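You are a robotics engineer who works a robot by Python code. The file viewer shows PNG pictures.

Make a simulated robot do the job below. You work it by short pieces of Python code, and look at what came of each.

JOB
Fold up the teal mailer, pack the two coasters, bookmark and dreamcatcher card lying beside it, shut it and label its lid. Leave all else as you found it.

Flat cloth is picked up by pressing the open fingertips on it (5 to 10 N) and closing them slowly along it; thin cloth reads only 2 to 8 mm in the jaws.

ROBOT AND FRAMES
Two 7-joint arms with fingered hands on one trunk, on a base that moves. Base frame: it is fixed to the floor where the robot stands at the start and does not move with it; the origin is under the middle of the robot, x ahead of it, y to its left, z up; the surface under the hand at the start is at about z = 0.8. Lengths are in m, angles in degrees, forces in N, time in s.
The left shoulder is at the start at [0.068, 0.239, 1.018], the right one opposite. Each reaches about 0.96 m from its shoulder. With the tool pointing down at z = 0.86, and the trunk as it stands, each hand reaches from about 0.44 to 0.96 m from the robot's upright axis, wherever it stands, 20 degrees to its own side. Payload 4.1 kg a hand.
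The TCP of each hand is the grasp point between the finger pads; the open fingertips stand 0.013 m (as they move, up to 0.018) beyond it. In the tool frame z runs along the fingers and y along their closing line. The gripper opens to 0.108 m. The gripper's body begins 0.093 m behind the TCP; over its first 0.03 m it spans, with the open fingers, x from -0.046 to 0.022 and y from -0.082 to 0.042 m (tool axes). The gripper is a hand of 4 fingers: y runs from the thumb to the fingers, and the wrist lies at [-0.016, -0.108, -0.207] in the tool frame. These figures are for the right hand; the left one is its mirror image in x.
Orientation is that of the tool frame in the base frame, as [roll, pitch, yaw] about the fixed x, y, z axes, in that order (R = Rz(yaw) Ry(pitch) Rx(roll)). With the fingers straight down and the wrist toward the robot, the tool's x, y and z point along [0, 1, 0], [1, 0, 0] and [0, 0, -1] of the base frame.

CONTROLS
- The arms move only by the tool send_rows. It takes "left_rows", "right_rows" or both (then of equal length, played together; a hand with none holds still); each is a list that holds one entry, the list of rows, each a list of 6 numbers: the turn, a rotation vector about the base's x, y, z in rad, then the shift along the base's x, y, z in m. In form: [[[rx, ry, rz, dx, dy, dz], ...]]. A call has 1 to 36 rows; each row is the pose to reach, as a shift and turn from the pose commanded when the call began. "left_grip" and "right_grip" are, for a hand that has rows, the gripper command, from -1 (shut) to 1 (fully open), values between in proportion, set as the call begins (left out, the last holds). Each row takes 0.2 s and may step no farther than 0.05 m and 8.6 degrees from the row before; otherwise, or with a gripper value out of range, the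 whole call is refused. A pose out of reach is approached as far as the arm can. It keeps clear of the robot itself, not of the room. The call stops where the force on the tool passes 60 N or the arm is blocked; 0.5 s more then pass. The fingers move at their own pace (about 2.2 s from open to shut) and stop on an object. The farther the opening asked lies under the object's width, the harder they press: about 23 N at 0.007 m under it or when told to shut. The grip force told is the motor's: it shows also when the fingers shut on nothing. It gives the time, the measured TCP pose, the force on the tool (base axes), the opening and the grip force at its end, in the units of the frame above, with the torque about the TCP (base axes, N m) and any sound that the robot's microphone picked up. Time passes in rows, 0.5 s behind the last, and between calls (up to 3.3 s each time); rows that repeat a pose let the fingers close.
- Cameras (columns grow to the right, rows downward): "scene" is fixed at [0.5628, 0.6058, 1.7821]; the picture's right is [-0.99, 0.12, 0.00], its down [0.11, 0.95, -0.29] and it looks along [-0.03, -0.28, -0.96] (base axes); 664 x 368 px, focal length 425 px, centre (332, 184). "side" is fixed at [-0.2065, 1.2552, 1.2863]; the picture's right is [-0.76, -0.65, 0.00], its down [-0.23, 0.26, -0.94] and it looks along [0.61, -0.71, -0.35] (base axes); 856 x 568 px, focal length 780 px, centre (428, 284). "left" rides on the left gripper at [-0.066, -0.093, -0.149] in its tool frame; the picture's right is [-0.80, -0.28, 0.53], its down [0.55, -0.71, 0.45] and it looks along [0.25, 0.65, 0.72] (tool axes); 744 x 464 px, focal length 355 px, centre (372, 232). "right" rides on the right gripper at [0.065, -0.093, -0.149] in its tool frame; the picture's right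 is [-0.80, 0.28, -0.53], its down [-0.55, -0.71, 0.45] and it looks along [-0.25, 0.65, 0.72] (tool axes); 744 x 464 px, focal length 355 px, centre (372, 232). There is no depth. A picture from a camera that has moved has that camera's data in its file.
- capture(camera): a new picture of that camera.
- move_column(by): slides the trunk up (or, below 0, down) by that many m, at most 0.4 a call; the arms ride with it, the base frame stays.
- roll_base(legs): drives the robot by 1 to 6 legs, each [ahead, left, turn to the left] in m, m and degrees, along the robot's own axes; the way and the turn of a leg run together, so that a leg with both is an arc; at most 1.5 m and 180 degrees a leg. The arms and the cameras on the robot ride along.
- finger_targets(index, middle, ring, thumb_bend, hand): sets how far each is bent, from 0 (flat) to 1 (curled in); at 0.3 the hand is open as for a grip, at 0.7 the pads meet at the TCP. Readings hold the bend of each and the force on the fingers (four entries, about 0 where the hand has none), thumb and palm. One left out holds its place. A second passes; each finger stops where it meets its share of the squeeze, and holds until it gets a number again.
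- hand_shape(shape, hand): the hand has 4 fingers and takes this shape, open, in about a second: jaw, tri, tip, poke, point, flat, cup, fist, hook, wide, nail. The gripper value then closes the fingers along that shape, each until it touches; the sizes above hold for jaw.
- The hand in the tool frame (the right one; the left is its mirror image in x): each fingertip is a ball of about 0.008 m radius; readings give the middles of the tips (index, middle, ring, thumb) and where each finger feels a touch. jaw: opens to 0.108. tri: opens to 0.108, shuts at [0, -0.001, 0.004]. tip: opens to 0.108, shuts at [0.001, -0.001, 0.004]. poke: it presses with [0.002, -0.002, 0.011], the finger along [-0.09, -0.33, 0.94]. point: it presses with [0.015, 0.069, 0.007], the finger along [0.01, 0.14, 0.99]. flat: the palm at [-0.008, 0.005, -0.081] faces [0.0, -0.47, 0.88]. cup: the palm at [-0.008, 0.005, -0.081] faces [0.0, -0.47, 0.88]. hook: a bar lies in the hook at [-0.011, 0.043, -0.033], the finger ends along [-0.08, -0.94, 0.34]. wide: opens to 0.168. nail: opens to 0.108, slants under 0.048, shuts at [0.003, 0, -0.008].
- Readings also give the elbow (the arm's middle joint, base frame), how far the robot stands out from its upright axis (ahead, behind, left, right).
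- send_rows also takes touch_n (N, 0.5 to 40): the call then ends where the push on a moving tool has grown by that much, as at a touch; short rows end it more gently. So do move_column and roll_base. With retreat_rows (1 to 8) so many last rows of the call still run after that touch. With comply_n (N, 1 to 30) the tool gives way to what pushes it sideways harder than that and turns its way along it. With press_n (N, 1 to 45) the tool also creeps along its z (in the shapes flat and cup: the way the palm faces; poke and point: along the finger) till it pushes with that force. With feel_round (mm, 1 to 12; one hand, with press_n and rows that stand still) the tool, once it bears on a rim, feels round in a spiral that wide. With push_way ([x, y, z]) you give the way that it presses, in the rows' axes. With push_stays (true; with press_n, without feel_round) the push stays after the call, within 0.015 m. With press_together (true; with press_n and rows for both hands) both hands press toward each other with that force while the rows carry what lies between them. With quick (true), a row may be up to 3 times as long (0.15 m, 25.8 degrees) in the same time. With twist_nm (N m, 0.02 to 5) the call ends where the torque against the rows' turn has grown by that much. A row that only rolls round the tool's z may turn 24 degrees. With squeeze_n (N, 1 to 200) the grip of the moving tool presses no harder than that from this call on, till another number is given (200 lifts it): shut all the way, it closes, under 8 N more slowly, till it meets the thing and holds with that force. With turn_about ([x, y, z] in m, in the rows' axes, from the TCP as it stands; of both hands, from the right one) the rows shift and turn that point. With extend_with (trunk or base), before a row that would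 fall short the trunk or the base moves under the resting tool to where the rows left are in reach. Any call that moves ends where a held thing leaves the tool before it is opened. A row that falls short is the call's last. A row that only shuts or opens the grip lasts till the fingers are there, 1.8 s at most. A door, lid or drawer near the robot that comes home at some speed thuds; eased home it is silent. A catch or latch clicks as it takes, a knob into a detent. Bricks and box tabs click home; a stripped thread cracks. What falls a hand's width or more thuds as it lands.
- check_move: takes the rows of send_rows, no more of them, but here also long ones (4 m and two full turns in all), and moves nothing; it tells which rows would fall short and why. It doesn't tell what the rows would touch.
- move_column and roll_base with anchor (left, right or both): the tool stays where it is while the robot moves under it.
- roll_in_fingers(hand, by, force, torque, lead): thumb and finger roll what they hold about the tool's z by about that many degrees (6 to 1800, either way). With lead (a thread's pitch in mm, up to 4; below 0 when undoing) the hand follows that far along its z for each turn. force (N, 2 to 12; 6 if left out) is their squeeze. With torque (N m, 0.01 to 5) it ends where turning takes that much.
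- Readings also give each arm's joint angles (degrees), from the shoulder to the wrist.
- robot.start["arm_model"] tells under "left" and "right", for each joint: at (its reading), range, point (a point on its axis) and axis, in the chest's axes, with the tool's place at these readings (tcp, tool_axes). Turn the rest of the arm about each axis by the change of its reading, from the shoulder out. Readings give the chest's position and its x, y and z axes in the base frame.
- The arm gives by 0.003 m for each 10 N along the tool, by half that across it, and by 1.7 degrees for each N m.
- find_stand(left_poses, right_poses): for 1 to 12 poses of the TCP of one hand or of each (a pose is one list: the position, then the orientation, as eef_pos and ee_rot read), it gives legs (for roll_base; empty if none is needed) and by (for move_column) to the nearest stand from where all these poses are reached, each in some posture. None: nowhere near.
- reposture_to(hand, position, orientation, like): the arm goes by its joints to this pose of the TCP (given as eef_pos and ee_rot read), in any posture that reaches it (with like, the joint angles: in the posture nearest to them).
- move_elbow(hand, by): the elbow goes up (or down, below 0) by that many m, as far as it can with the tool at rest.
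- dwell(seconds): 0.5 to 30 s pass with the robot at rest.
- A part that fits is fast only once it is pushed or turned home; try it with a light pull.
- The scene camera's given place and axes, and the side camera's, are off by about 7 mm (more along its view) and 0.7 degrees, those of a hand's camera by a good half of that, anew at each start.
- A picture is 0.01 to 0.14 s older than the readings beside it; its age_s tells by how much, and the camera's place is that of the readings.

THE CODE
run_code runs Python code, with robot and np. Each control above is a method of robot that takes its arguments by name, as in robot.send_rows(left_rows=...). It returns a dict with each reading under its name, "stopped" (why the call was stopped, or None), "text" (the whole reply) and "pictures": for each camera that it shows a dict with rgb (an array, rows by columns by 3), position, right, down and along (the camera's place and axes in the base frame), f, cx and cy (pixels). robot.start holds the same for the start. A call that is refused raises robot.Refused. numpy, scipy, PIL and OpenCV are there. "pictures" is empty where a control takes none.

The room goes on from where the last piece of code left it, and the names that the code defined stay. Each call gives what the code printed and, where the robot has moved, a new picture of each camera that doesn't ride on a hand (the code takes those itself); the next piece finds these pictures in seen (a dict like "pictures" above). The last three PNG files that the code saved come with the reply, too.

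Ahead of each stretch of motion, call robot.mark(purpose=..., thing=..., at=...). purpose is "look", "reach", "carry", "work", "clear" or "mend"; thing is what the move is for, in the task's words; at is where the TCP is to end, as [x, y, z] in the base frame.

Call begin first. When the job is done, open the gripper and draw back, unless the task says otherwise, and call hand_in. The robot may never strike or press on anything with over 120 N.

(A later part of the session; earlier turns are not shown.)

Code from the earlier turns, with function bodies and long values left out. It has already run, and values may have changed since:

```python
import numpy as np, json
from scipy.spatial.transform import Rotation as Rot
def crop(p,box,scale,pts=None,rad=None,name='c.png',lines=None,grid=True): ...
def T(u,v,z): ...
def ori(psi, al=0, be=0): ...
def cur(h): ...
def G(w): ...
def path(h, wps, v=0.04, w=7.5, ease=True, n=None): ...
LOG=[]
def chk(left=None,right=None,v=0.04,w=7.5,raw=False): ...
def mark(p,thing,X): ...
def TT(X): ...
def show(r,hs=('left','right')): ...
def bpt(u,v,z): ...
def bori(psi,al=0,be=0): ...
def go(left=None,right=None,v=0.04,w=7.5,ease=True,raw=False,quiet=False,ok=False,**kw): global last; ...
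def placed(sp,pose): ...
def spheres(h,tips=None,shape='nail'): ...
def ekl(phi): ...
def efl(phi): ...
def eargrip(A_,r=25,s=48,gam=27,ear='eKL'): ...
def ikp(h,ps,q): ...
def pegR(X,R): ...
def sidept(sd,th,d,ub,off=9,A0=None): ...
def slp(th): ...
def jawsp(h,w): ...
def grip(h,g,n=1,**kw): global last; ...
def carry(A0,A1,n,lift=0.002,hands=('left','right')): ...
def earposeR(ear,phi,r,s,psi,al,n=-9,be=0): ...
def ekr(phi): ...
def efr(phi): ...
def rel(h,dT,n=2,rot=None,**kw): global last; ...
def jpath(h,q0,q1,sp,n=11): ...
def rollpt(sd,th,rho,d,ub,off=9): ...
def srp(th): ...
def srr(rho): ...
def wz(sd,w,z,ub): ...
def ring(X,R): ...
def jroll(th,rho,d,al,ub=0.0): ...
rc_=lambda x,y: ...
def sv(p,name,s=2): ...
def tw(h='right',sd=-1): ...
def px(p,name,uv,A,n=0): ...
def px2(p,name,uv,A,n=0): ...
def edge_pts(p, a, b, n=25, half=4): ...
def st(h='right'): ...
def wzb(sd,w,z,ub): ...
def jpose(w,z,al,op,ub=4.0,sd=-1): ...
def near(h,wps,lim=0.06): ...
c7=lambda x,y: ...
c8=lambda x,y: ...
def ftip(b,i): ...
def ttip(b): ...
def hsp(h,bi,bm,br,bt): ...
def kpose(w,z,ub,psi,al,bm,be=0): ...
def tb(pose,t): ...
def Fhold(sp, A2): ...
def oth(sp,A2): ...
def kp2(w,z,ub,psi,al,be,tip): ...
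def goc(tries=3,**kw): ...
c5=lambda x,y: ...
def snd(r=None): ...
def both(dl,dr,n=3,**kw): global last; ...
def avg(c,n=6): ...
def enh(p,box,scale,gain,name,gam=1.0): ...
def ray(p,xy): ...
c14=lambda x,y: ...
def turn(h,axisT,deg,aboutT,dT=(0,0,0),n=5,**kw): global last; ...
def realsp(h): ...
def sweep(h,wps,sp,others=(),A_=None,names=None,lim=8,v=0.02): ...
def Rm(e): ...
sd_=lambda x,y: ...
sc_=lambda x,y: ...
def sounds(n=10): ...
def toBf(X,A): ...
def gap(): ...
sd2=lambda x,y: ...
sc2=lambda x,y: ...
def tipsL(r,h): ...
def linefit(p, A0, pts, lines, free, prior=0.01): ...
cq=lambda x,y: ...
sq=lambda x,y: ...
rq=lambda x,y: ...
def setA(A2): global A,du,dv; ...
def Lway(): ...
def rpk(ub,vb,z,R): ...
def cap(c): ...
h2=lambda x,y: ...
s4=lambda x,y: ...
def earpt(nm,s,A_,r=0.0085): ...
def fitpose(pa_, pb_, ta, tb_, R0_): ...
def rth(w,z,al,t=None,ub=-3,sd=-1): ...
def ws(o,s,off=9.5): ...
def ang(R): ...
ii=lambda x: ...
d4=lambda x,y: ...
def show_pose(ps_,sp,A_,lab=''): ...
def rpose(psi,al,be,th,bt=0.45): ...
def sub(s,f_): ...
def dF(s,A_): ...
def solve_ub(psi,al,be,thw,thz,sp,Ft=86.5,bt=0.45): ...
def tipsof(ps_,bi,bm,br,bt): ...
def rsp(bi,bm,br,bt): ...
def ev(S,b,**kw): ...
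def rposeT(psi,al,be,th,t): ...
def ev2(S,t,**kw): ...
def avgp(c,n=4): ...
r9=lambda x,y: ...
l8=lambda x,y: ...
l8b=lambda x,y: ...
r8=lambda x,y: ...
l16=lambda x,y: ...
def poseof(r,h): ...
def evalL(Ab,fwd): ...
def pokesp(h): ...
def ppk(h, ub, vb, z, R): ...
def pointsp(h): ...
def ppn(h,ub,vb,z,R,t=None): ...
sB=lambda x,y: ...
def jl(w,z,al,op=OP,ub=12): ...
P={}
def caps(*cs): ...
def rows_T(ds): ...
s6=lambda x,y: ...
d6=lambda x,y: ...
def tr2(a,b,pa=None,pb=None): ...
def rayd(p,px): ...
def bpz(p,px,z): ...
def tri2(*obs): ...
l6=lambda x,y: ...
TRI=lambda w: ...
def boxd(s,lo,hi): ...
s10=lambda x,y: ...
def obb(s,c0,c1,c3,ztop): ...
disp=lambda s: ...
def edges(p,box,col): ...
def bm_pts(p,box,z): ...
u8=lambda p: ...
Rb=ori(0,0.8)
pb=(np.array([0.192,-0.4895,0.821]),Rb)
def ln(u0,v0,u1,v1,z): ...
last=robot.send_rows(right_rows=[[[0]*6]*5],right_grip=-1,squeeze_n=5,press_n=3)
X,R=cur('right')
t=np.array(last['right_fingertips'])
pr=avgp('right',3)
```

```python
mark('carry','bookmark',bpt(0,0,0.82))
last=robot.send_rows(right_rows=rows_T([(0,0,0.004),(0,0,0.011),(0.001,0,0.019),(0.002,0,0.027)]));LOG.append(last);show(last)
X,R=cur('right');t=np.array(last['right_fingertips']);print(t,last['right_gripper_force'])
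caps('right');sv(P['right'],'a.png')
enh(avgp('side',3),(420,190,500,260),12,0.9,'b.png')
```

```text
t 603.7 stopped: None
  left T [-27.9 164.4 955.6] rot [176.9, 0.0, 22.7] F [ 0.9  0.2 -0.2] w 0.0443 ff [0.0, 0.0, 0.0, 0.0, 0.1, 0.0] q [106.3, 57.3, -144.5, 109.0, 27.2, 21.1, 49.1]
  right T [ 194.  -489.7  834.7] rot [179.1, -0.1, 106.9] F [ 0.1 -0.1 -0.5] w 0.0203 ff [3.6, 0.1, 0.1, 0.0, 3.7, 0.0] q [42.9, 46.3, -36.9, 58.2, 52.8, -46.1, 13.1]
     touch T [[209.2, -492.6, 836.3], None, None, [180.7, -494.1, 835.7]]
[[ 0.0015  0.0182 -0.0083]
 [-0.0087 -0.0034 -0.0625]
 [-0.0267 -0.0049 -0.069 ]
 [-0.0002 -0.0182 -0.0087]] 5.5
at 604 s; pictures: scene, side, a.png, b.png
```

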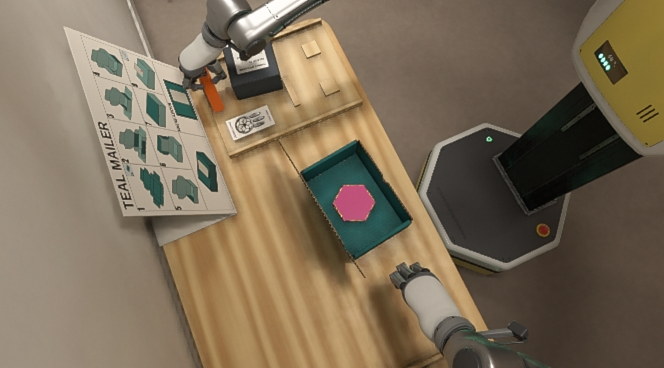

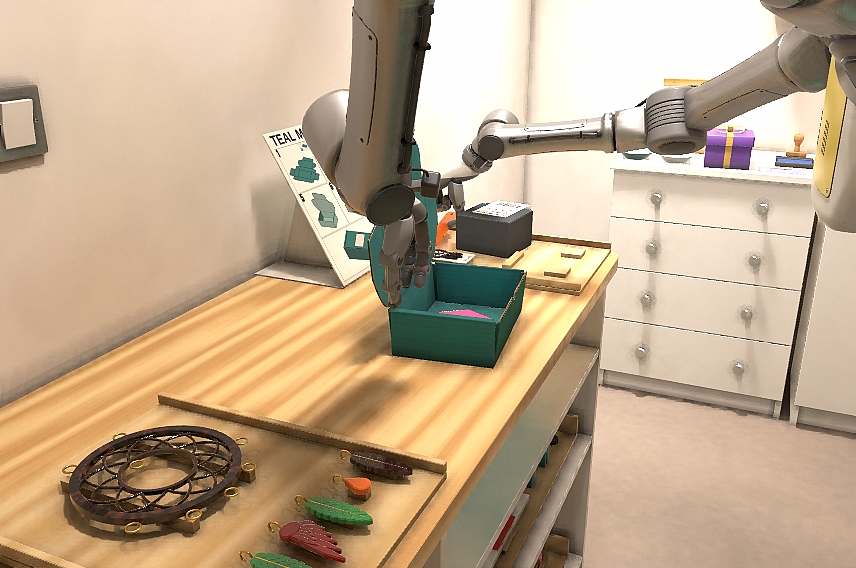

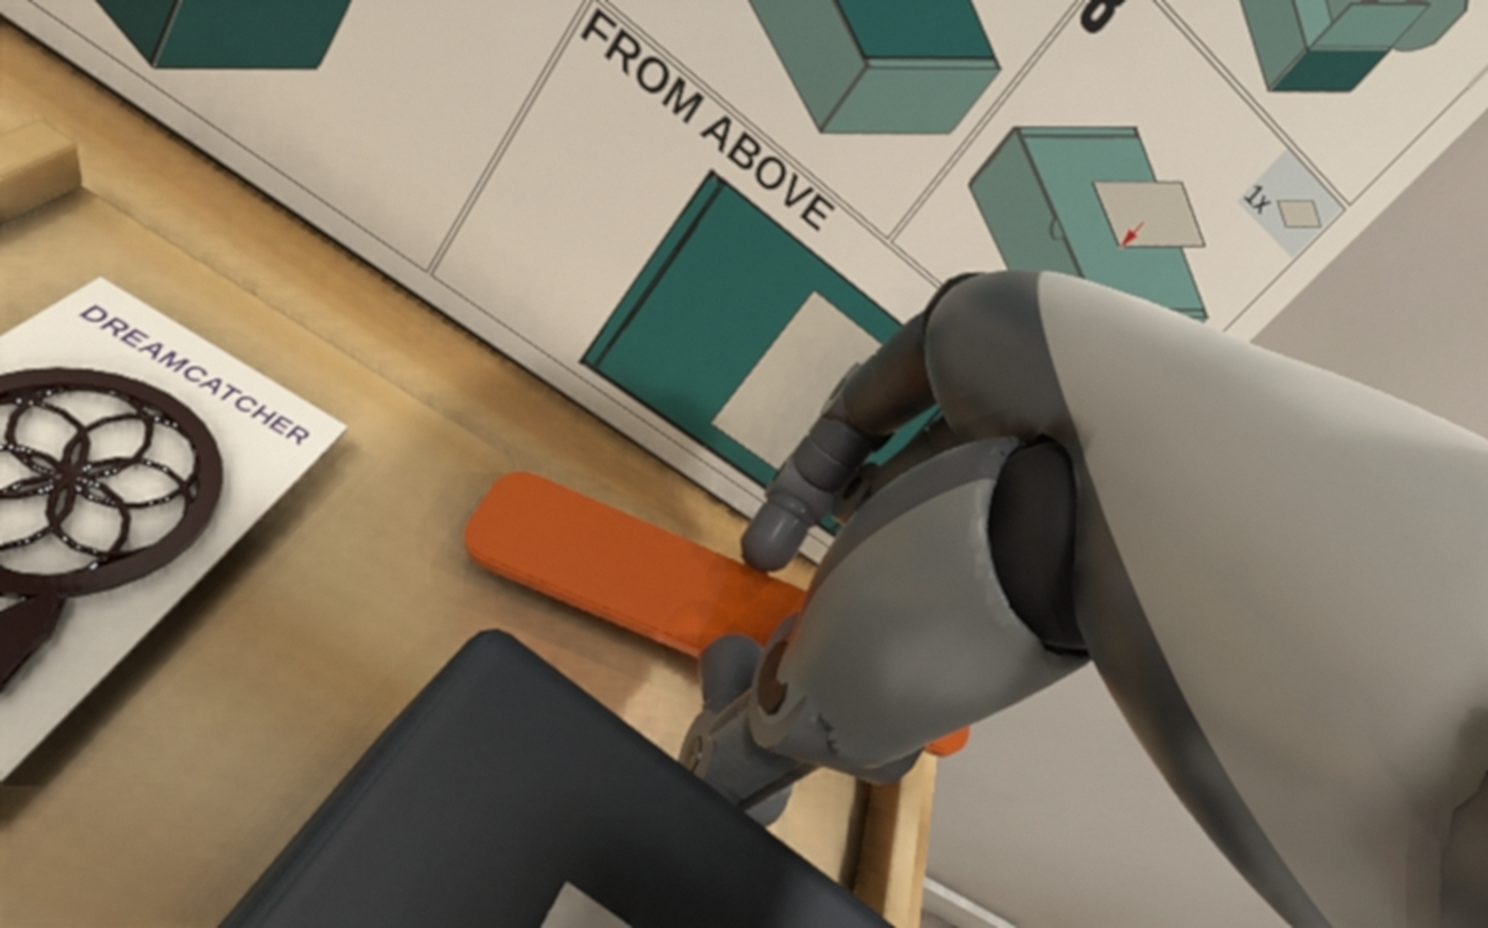

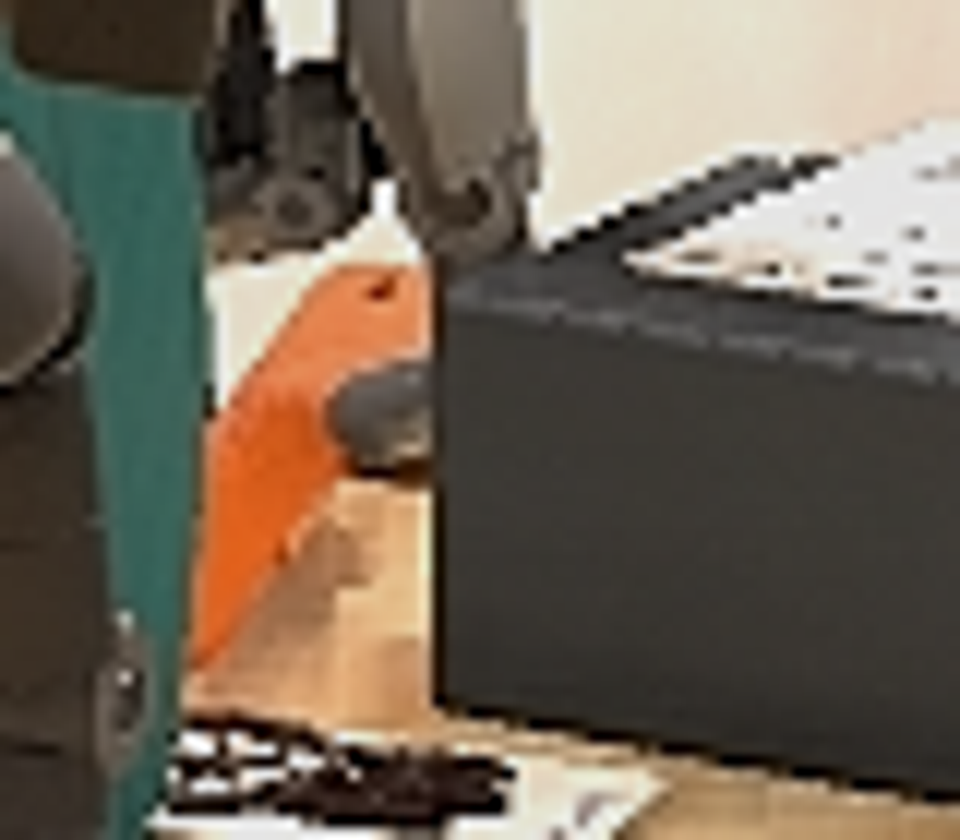

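```python
pr=avgp('right',3);ps2=avgp('scene',6);pd_=avgp('side',6)
def orange(p):
    b=p['rgb'].astype(float);return (b[...,0]-b[...,1])/(b[...,0]+10)
def plate(c,R,L=0.14,W=0.029,r=0.008,h=0.004):
    o=[]
    for sx,sy,a0 in ((1,1,0),(-1,1,90),(-1,-1,180),(1,-1,270)):
        for a in np.radians(np.linspace(a0,a0+90,5)): o.append([sx*(W/2-r)+r*np.cos(a),sy*(L/2-r)+r*np.sin(a),0])
    o.append(o[0]);o=np.array(o)
    return [[TT(c+R@x) for x in o],[TT(c+R@(x-[0,0,h])) for x in o]]
print('hole',tri2((pd_,(420+378/12,190+288/12)),(ps2,(200.5,68))))
for L,vc,tl in ((0.136,-0.487,-19),):
    Rb_=Rot.from_euler('x',tl,degrees=True).as_matrix();c=np.array([0.195,vc,0.8345])
    crop(u8(pr),(200,200,520,400),4,None,None,'a.png',plate(c,Rb_,L))
    crop(u8(pd_),(420,190,500,260),12,None,None,'b.png',plate(c,Rb_,L))
    crop(u8(ps2),(180,50,250,125),12,None,None,'c.png',plate(c,Rb_,L))
```

```text
hole (array([ 193. , -533.9,  852.4]), [[-1.3, 0.3], [0.7, -0.9]])
at 604 s; pictures: a.png, b.png, c.png
```

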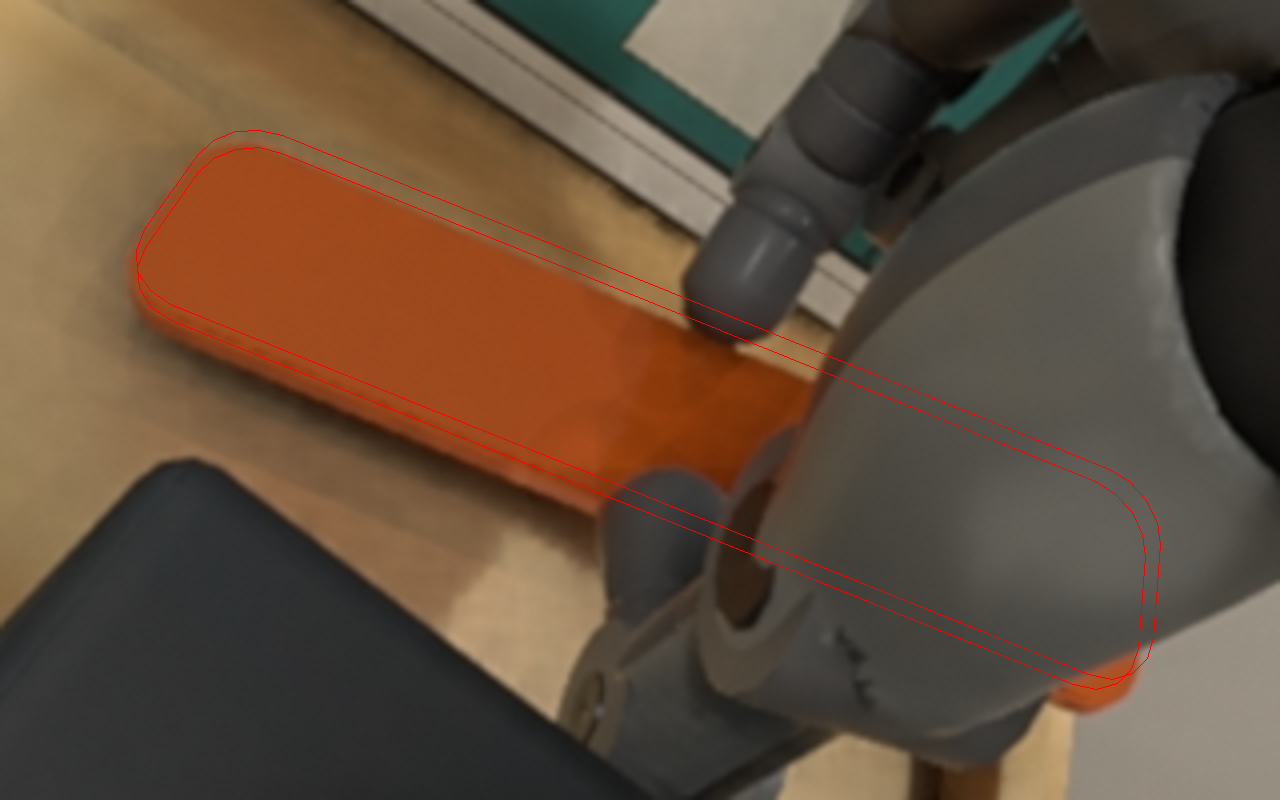

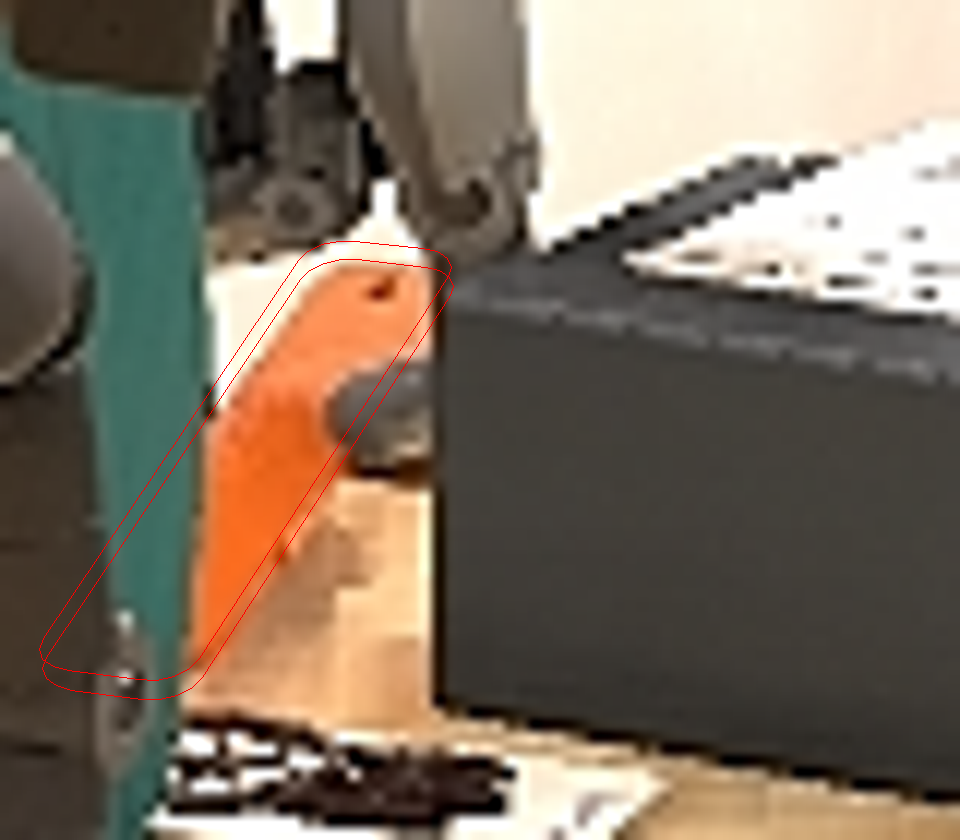

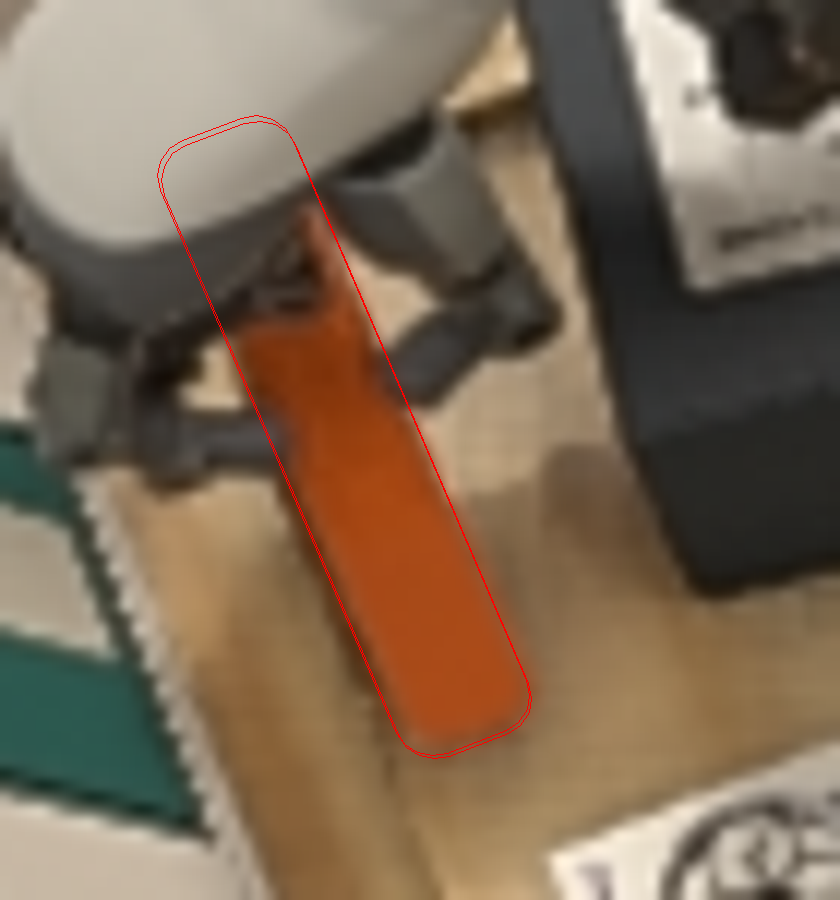

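```python
mark('mend','bookmark',[0.1917,-0.4868,0.8105])
X,R=cur('right')
d=np.array([0.1917,-0.4895,0.8112])-X
last=robot.send_rows(right_rows=rows_T([d*0.3,d*0.62,d*0.88,d]));LOG.append(last);show(last,('right',))
last=robot.send_rows(right_rows=rows_T([(0,0,0),(0,0,0),(0,0.003,-0.0003)]),right_grip=G(0.029));LOG.append(last);show(last,('right',))
X,R=cur('right');t=np.array(last['right_fingertips']);print(t,(X+R@t[0])*1000,(X+R@t[3])*1000)
pr=avgp('right',3)
crop(u8(pr),(200,170,520,420),4,[TT(X+R@t[0]),TT(X+R@t[3])],0.0075,'a.png',plate(np.array([0.1917,-0.4868,0.8138]),np.eye(3),0.136))
```

```text
t 605.0 stopped: None
  right T [ 191.1 -489.7  811.5] rot [179.0, 0.0, 107.0] F [-0.1  0.1  1.3] w 0.021 ff [5.3, 0.0, 0.0, 0.1, 4.3, 0.0] q [42.3, 44.6, -37.2, 55.4, 52.6, -43.7, 11.9]
     touch T [[206.0, -491.8, 812.8], None, None, [177.9, -492.3, 812.6]]
t 606.8 stopped: None
  right T [ 191.4 -484.4  810.8] rot [179.1, 0.0, 106.9] F [-0.5  0.4  0.6] w 0.0297 ff [0.0, 0.1, 0.0, 0.0, 0.1, 0.1] q [42.1, 44.4, -37.2, 56.0, 52.0, -43.8, 12.6]
[[ 0.001   0.0217 -0.0079]
 [-0.0086 -0.0037 -0.0515]
 [-0.0269 -0.0075 -0.0605]
 [-0.0002 -0.0226 -0.0087]] [ 212.9414662  -483.40195128  819.03987418] [ 168.63531127 -484.63637627  819.14394133]
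at 607 s; pictures: scene, side, a.png
```

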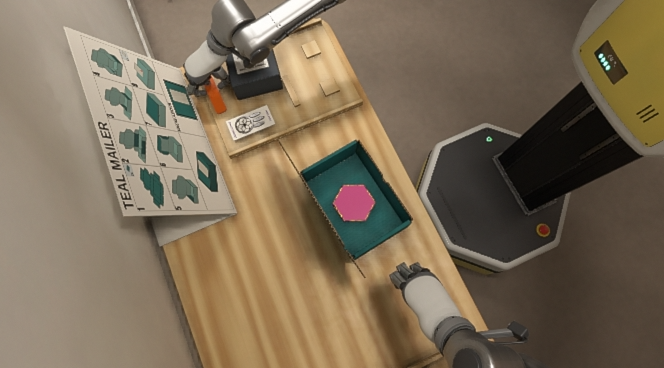

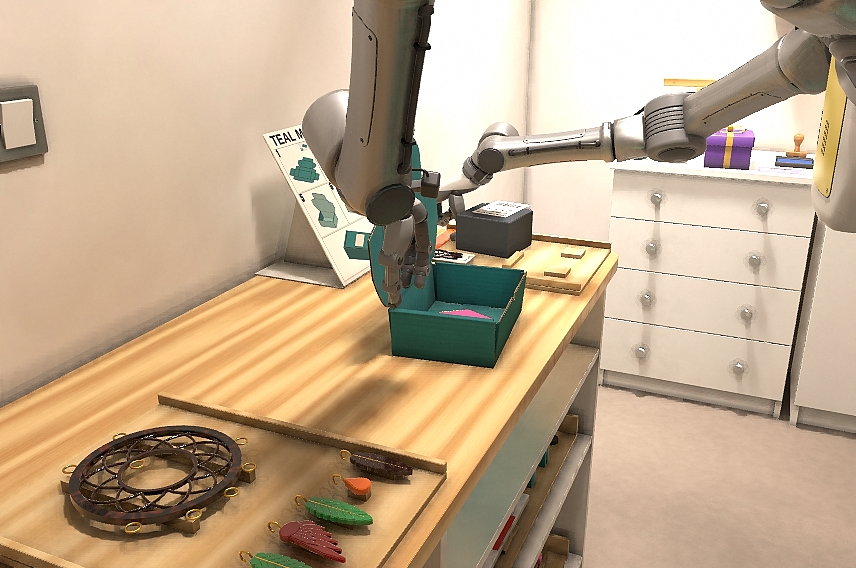

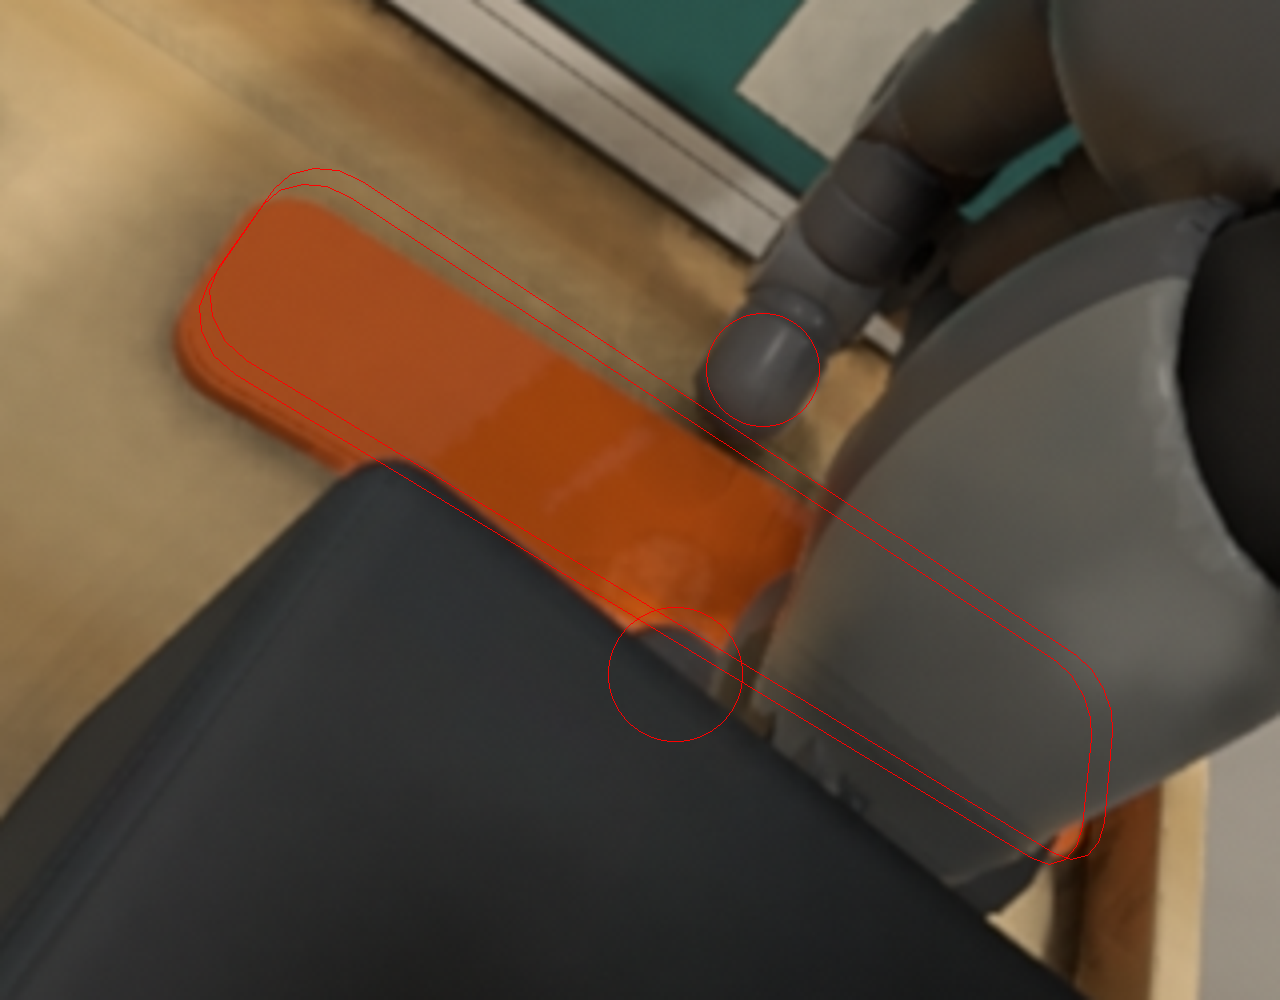

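```python
last=robot.send_rows(right_rows=rows_T([(0,0,0)]*5),right_grip=-1,squeeze_n=6);LOG.append(last);show(last,('right',))
X,R=cur('right');t=np.array(last['right_fingertips']);print(t,(X+R@t[0])*1000,(X+R@t[3])*1000,last['right_gripper_force'])
pr=avgp('right',3)
crop(u8(pr),(200,170,520,420),4,[TT(X+R@t[0]),TT(X+R@t[3])],0.0075,'a.png',plate(np.array([0.1917,-0.4850,0.8138]),np.eye(3),0.135))
```

```text
t 608.7 stopped: None
  right T [ 191.5 -484.4  812.3] rot [179.0, 0.1, 107.0] F [0.5 0.3 1.4] w 0.0219 ff [5.9, 0.0, 0.1, 0.0, 5.5, 0.0] q [42.1, 44.5, -37.2, 56.0, 52.0, -43.8, 12.6]
     touch T [[206.1, -486.2, 814.4], None, None, [178.9, -488.1, 813.1]]
[[ 0.0019  0.018  -0.0074]
 [-0.0088 -0.003  -0.0624]
 [-0.0268 -0.0059 -0.0701]
 [-0.0001 -0.0188 -0.0094]] [ 209.32794603 -482.48918717  820.00968839] [ 172.50380181 -484.57970305  821.37062381] 5.8
at 609 s; pictures: scene, side, a.png
```

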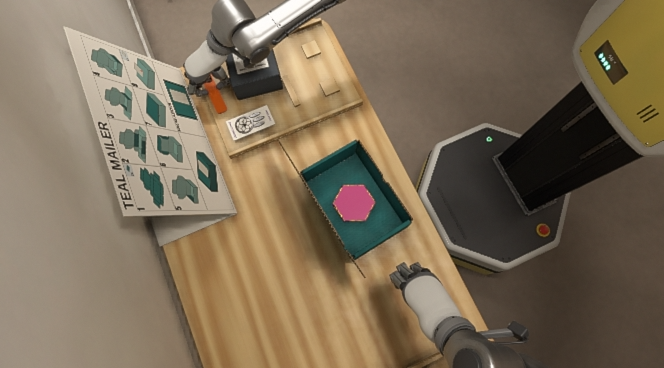

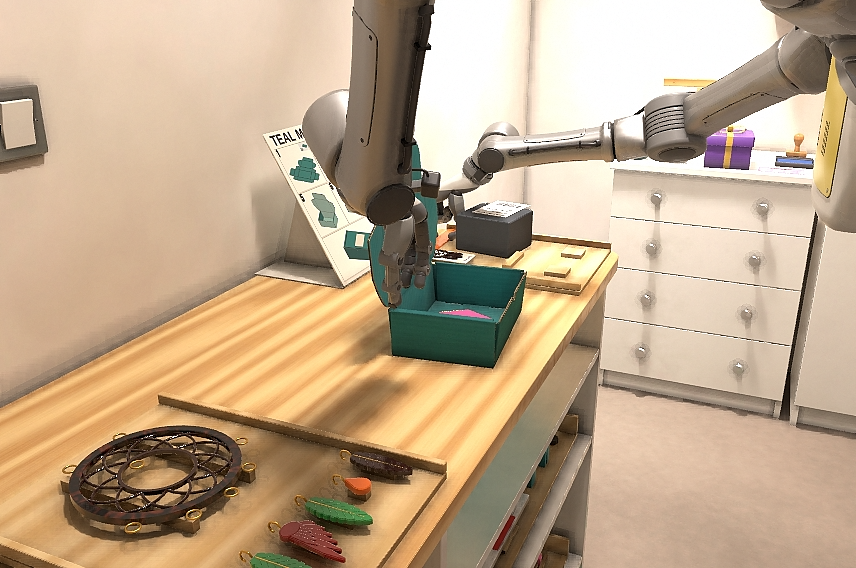

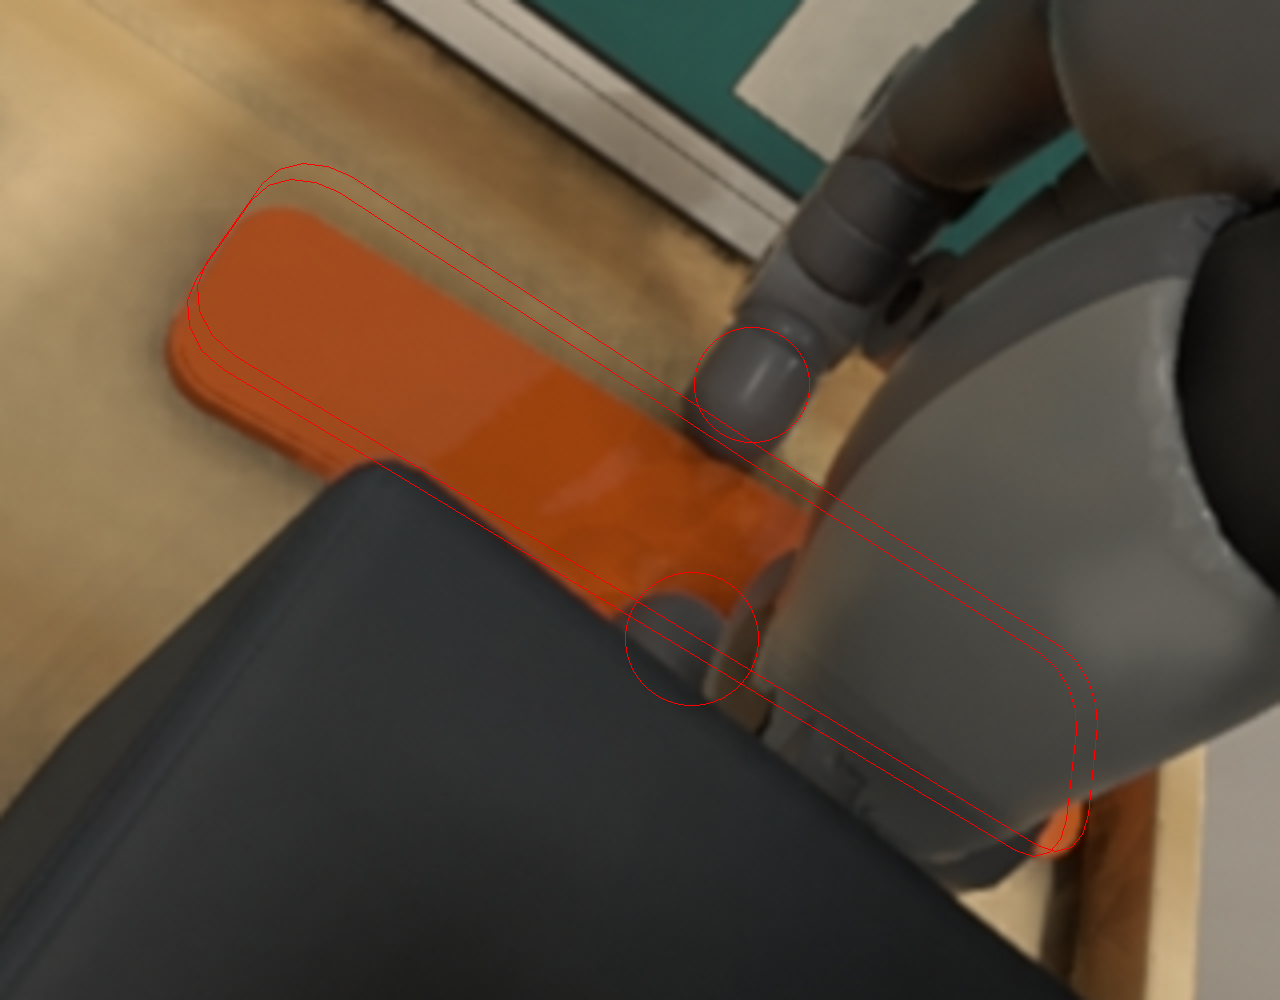

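```python
mark('carry','bookmark',bpt(0,0,0.82))
last=robot.send_rows(right_rows=rows_T([(0,0,0.004),(0,0,0.011),(0.001,0,0.019),(0.002,0,0.027)]));LOG.append(last);show(last,('right',))
X,R=cur('right');t=np.array(last['right_fingertips']);print(t,last['right_gripper_force'])
pr=avgp('right',2)
crop(u8(pr),(170,150,520,420),4,[TT(X+R@t[0]),TT(X+R@t[3])],0.0075,'a.png',plate(X+[0,-0.001,0.002],np.eye(3),0.135))
enh(avgp('side',3),(420,190,500,260),12,0.9,'b.png')
```

```text
t 609.9 stopped: None
  right T [ 193.8 -486.9  838.5] rot [179.2, -0.1, 106.8] F [ 0.1 -0.4 -1.2] w 0.0219 ff [5.1, 0.0, 0.0, 0.0, 5.0, 0.0] q [42.6, 46.2, -36.4, 59.4, 51.8, -47.0, 14.1]
     touch T [[208.5, -489.9, 839.6], None, None, [180.5, -491.9, 838.6]]
[[ 0.0019  0.018  -0.0074]
 [-0.009  -0.0025 -0.0633]
 [-0.0267 -0.0053 -0.0706]
 [-0.0001 -0.0188 -0.0094]] 6.4
at 610 s; pictures: scene, side, a.png, b.png
```

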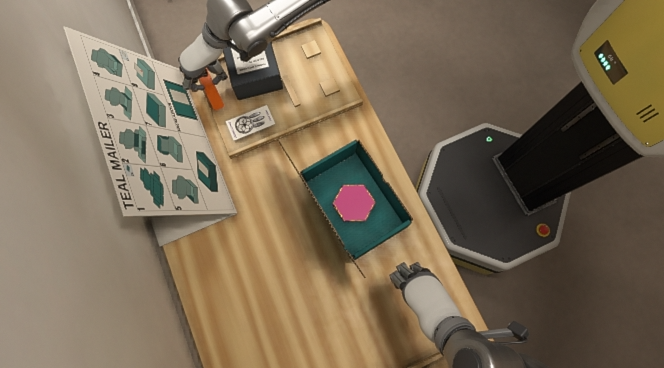

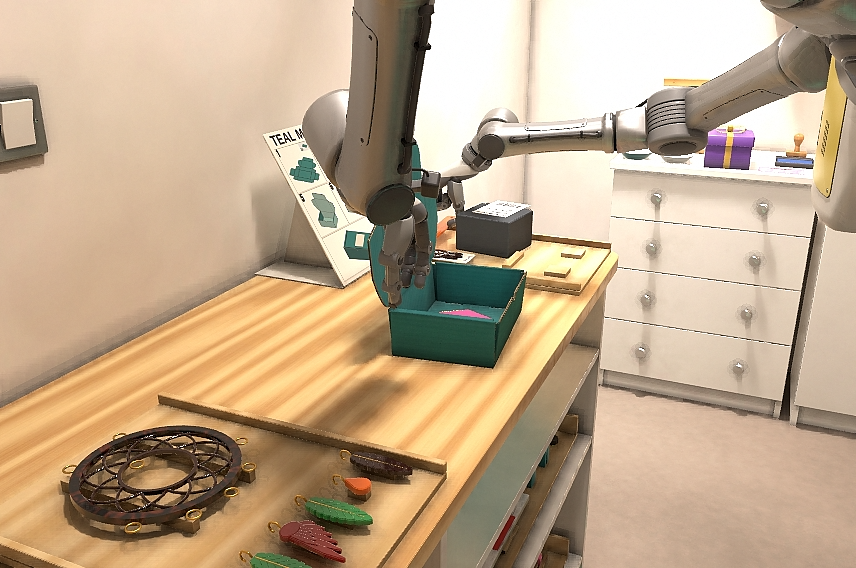

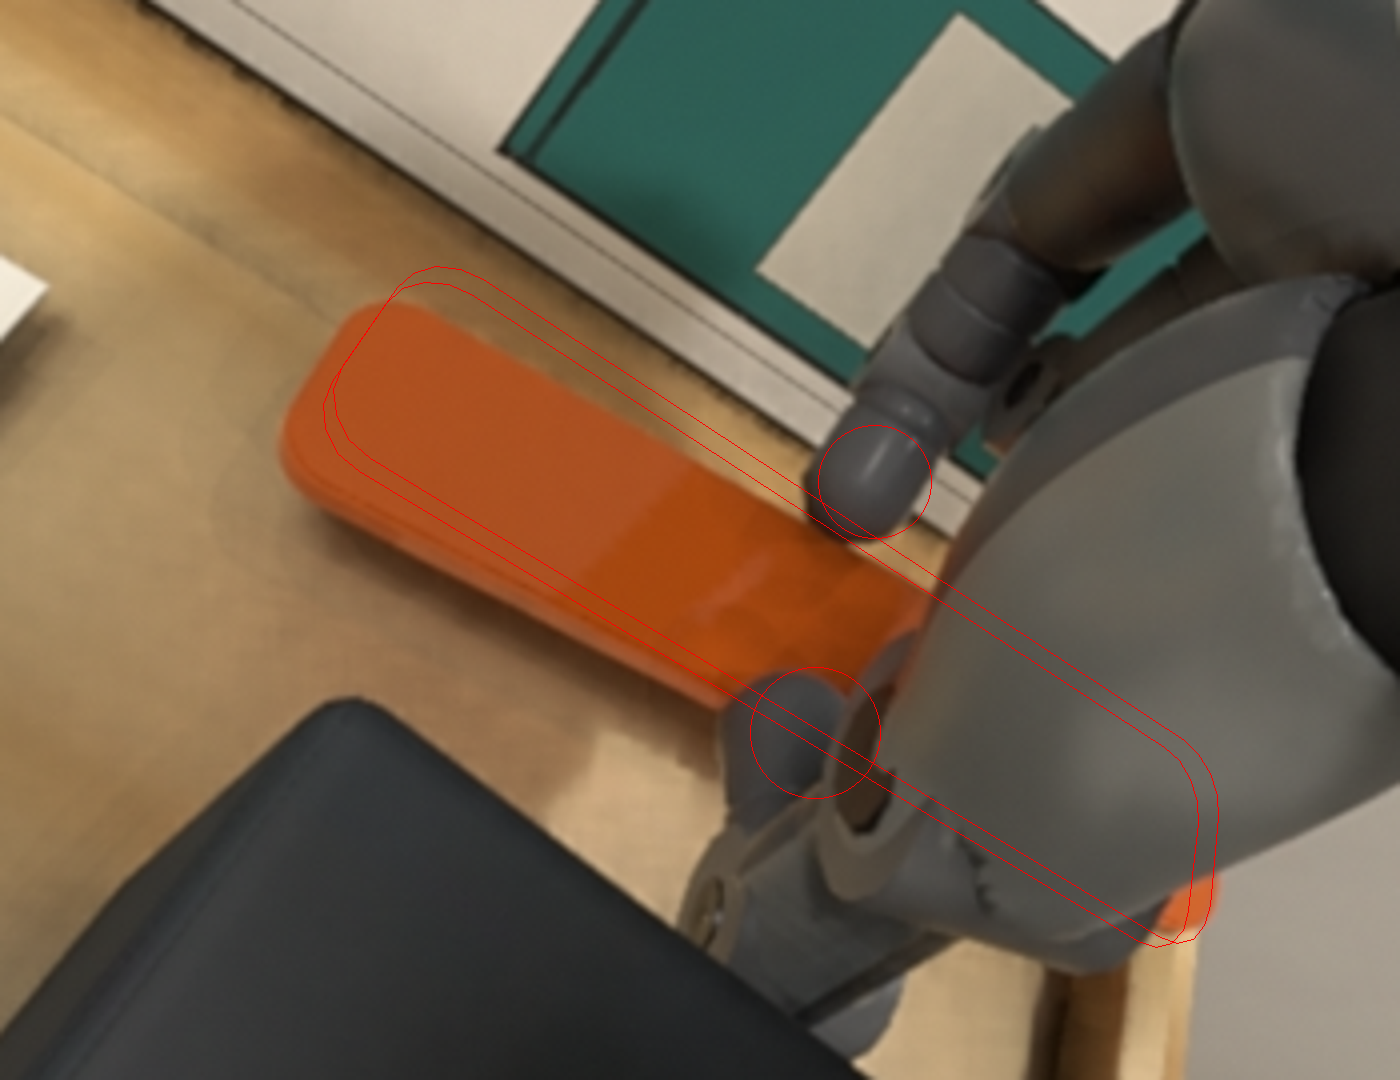

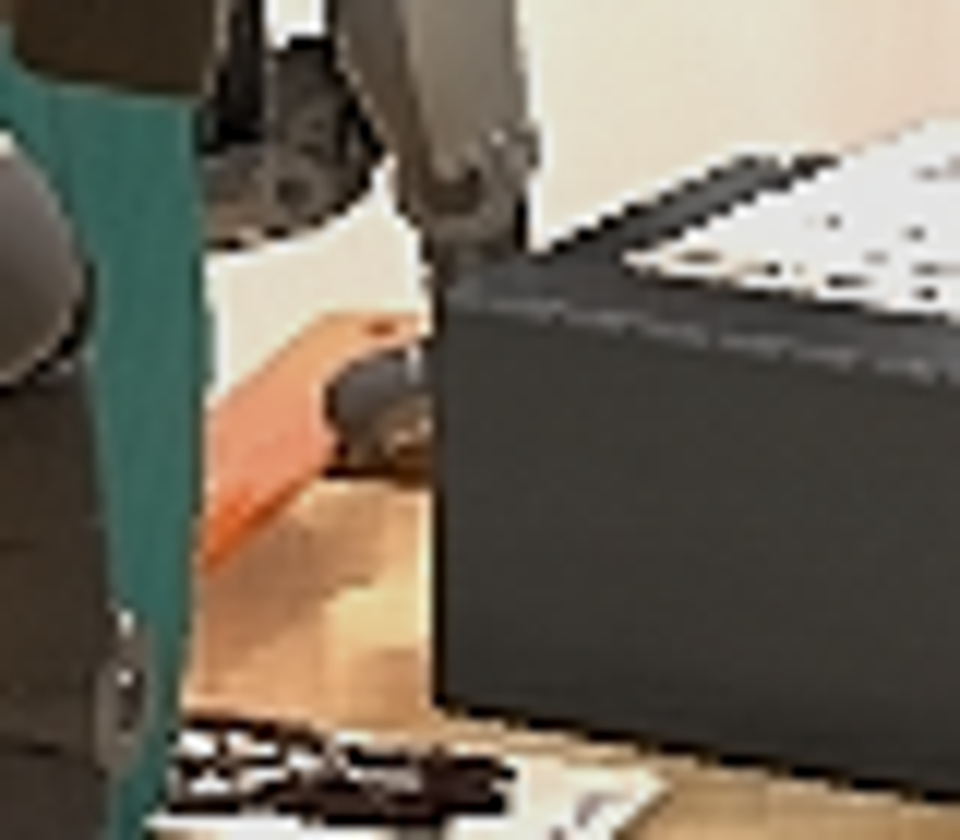

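```python
X,R=cur('right')
Rp=bori(2,0.8);pp_=bpt(0.005,0.0,0.832)
wr=[(X+[0.002,0.004,0.04],R),(np.array([0.175,-0.44,0.918]),R),(np.array([0.07,-0.375,0.925]),ori(2,0.8)),(np.array([-0.01,-0.25,0.922]),ori(6,0.8)),(pp_+[0,-0.02,0.078],Rp),(pp_+[0,0,0.04],Rp),(pp_,Rp)]
spB=spheres('right',np.array(last['right_fingertips']),'nail')
ex=np.array([[x,y,0.004] for x in np.linspace(-0.068,0.068,9) for y in (-0.012,0.012)])
spB=(np.vstack([spB[0],ex]),np.r_[spB[1],[0.004]*len(ex)],list(spB[2])+['bm']*len(ex))
sweep('right',wr,spB,[realsp('left')],lim=22,v=0.04)
print([disp(placed(spB,p_)) for p_ in path('right',wr)])
chk(right=wr)
```

```text
[196, -483, 877] [518] {}
[187, -460, 907] [497] {}
[168, -432, 919] [469] {}
[136, -413, 923] [448] {}
[98, -394, 924] [430] {}
[67, -372, 925] [410] {}
[39, -343, 925] [387] {}
[13, -311, 924] [358] {}
[-5, -276, 923] [322] {}
[-10, -240, 922] [287] {}
[-10, -199, 920] [247] {}
[-9, -155, 918] [205] {}
[-8, -116, 915] [169] {}
[-8, -88, 908] [145] {}
[-8, -72, 871] [144] {}
[-8, -72, 832] [142] {'K': (21, 'i1'), 'lid': (21, 'i1')}
[(12, 't2'), (25, 't2'), (35, 'bm'), (30, 'bm'), (33, 'bm'), (34, 'bm'), (34, 'bm'), (46, 'bm'), (74, 'bm'), (108, 'bm'), (147, 'bm'), (190, 'bm'), (229, 'bm'), (259, 'bm'), (277, 'bm'), (277, 'bm'), (277, 'bm')]
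rows [17]
every row is in reach
right fingertips at the last pose, as now bent (base frame): [[0.491, 0.39, 0.84], [0.476, 0.371, 0.895], [0.482, 0.354, 0.902], [0.459, 0.372, 0.84]]
at 610 s; pictures: scene, side
```

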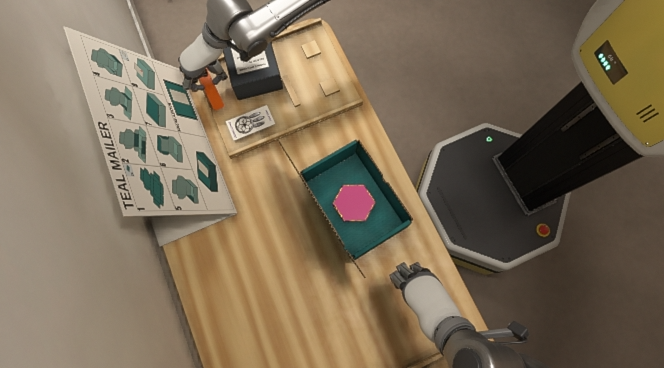

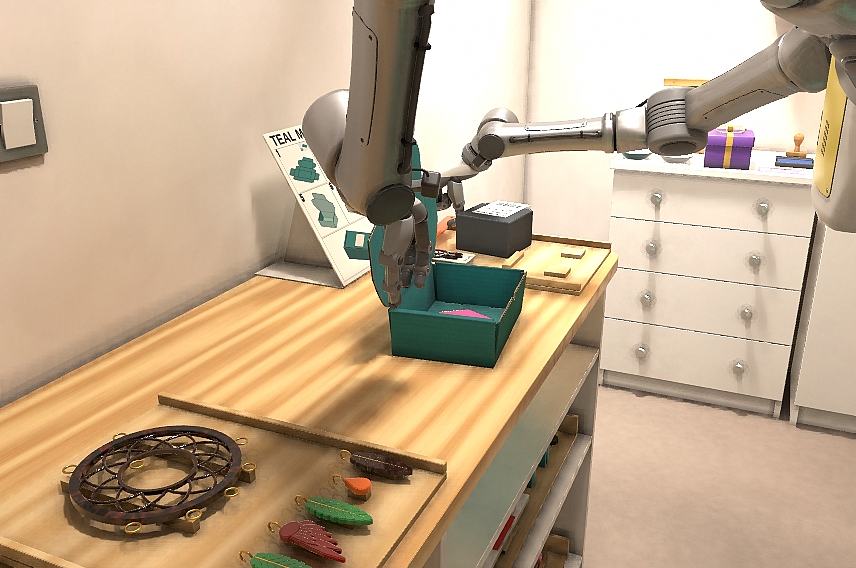

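```python
mark('carry','bookmark',pp_-[0,0,0.01])
go(right=wr,v=0.03)
rel('right',(0,0,-0.015),n=5,touch_n=1.5)
caps('right','left');sv(P['right'],'a.png');sv(P['left'],'b.png')
```

```text
t 615.5 stopped: None
  left T [-30.1 166.2 956.1] rot [176.9, 0.1, 22.6] F [0.2 0.2 0. ] w 0.0443 ff [0.0, 0.0, 0.1, 0.0, 0.1, 0.1] q [106.2, 57.2, -144.5, 108.9, 27.3, 21.2, 49.1]
  right T [ -9.8 -69.8 833.3] rot [179.0, -0.3, 116.5] F [ 0.7 -0.3 -0.6] w 0.022 ff [4.6, 0.0, 0.0, 0.0, 4.6, 0.0] q [31.1, 29.0, -56.0, 111.1, 9.7, -79.8, 60.0]
     touch T [[4.9, -70.8, 834.2], None, None, [-21.9, -77.2, 833.9]]
t 617.0 stopped: stopped in row 5 (right hand): the force on the tool changed by as much as was asked; the commanded pose now lies on the row's line, as far along as the tool got
  left T [-30.1 166.2 956.1] rot [176.9, 0.1, 22.6] F [ 1.1 -0.3  0. ] w 0.0443 ff [0.0, 0.0, 0.0, 0.0, 0.1, 0.0] q [106.3, 57.2, -144.6, 108.9, 27.3, 21.2, 49.2]
  right T [ -9.5 -71.3 822.3] rot [179.0, -0.3, 116.5] F [ 0.6 -0.3  0.1] w 0.0227 ff [5.5, 0.0, 0.0, 0.0, 4.8, 0.0] q [30.4, 28.8, -56.4, 109.9, 8.8, -78.4, 60.0]
     touch T [[5.4, -71.1, 823.3], None, None, [-22.3, -77.8, 824.8]]
at 617 s; pictures: scene, side, a.png, b.png
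```

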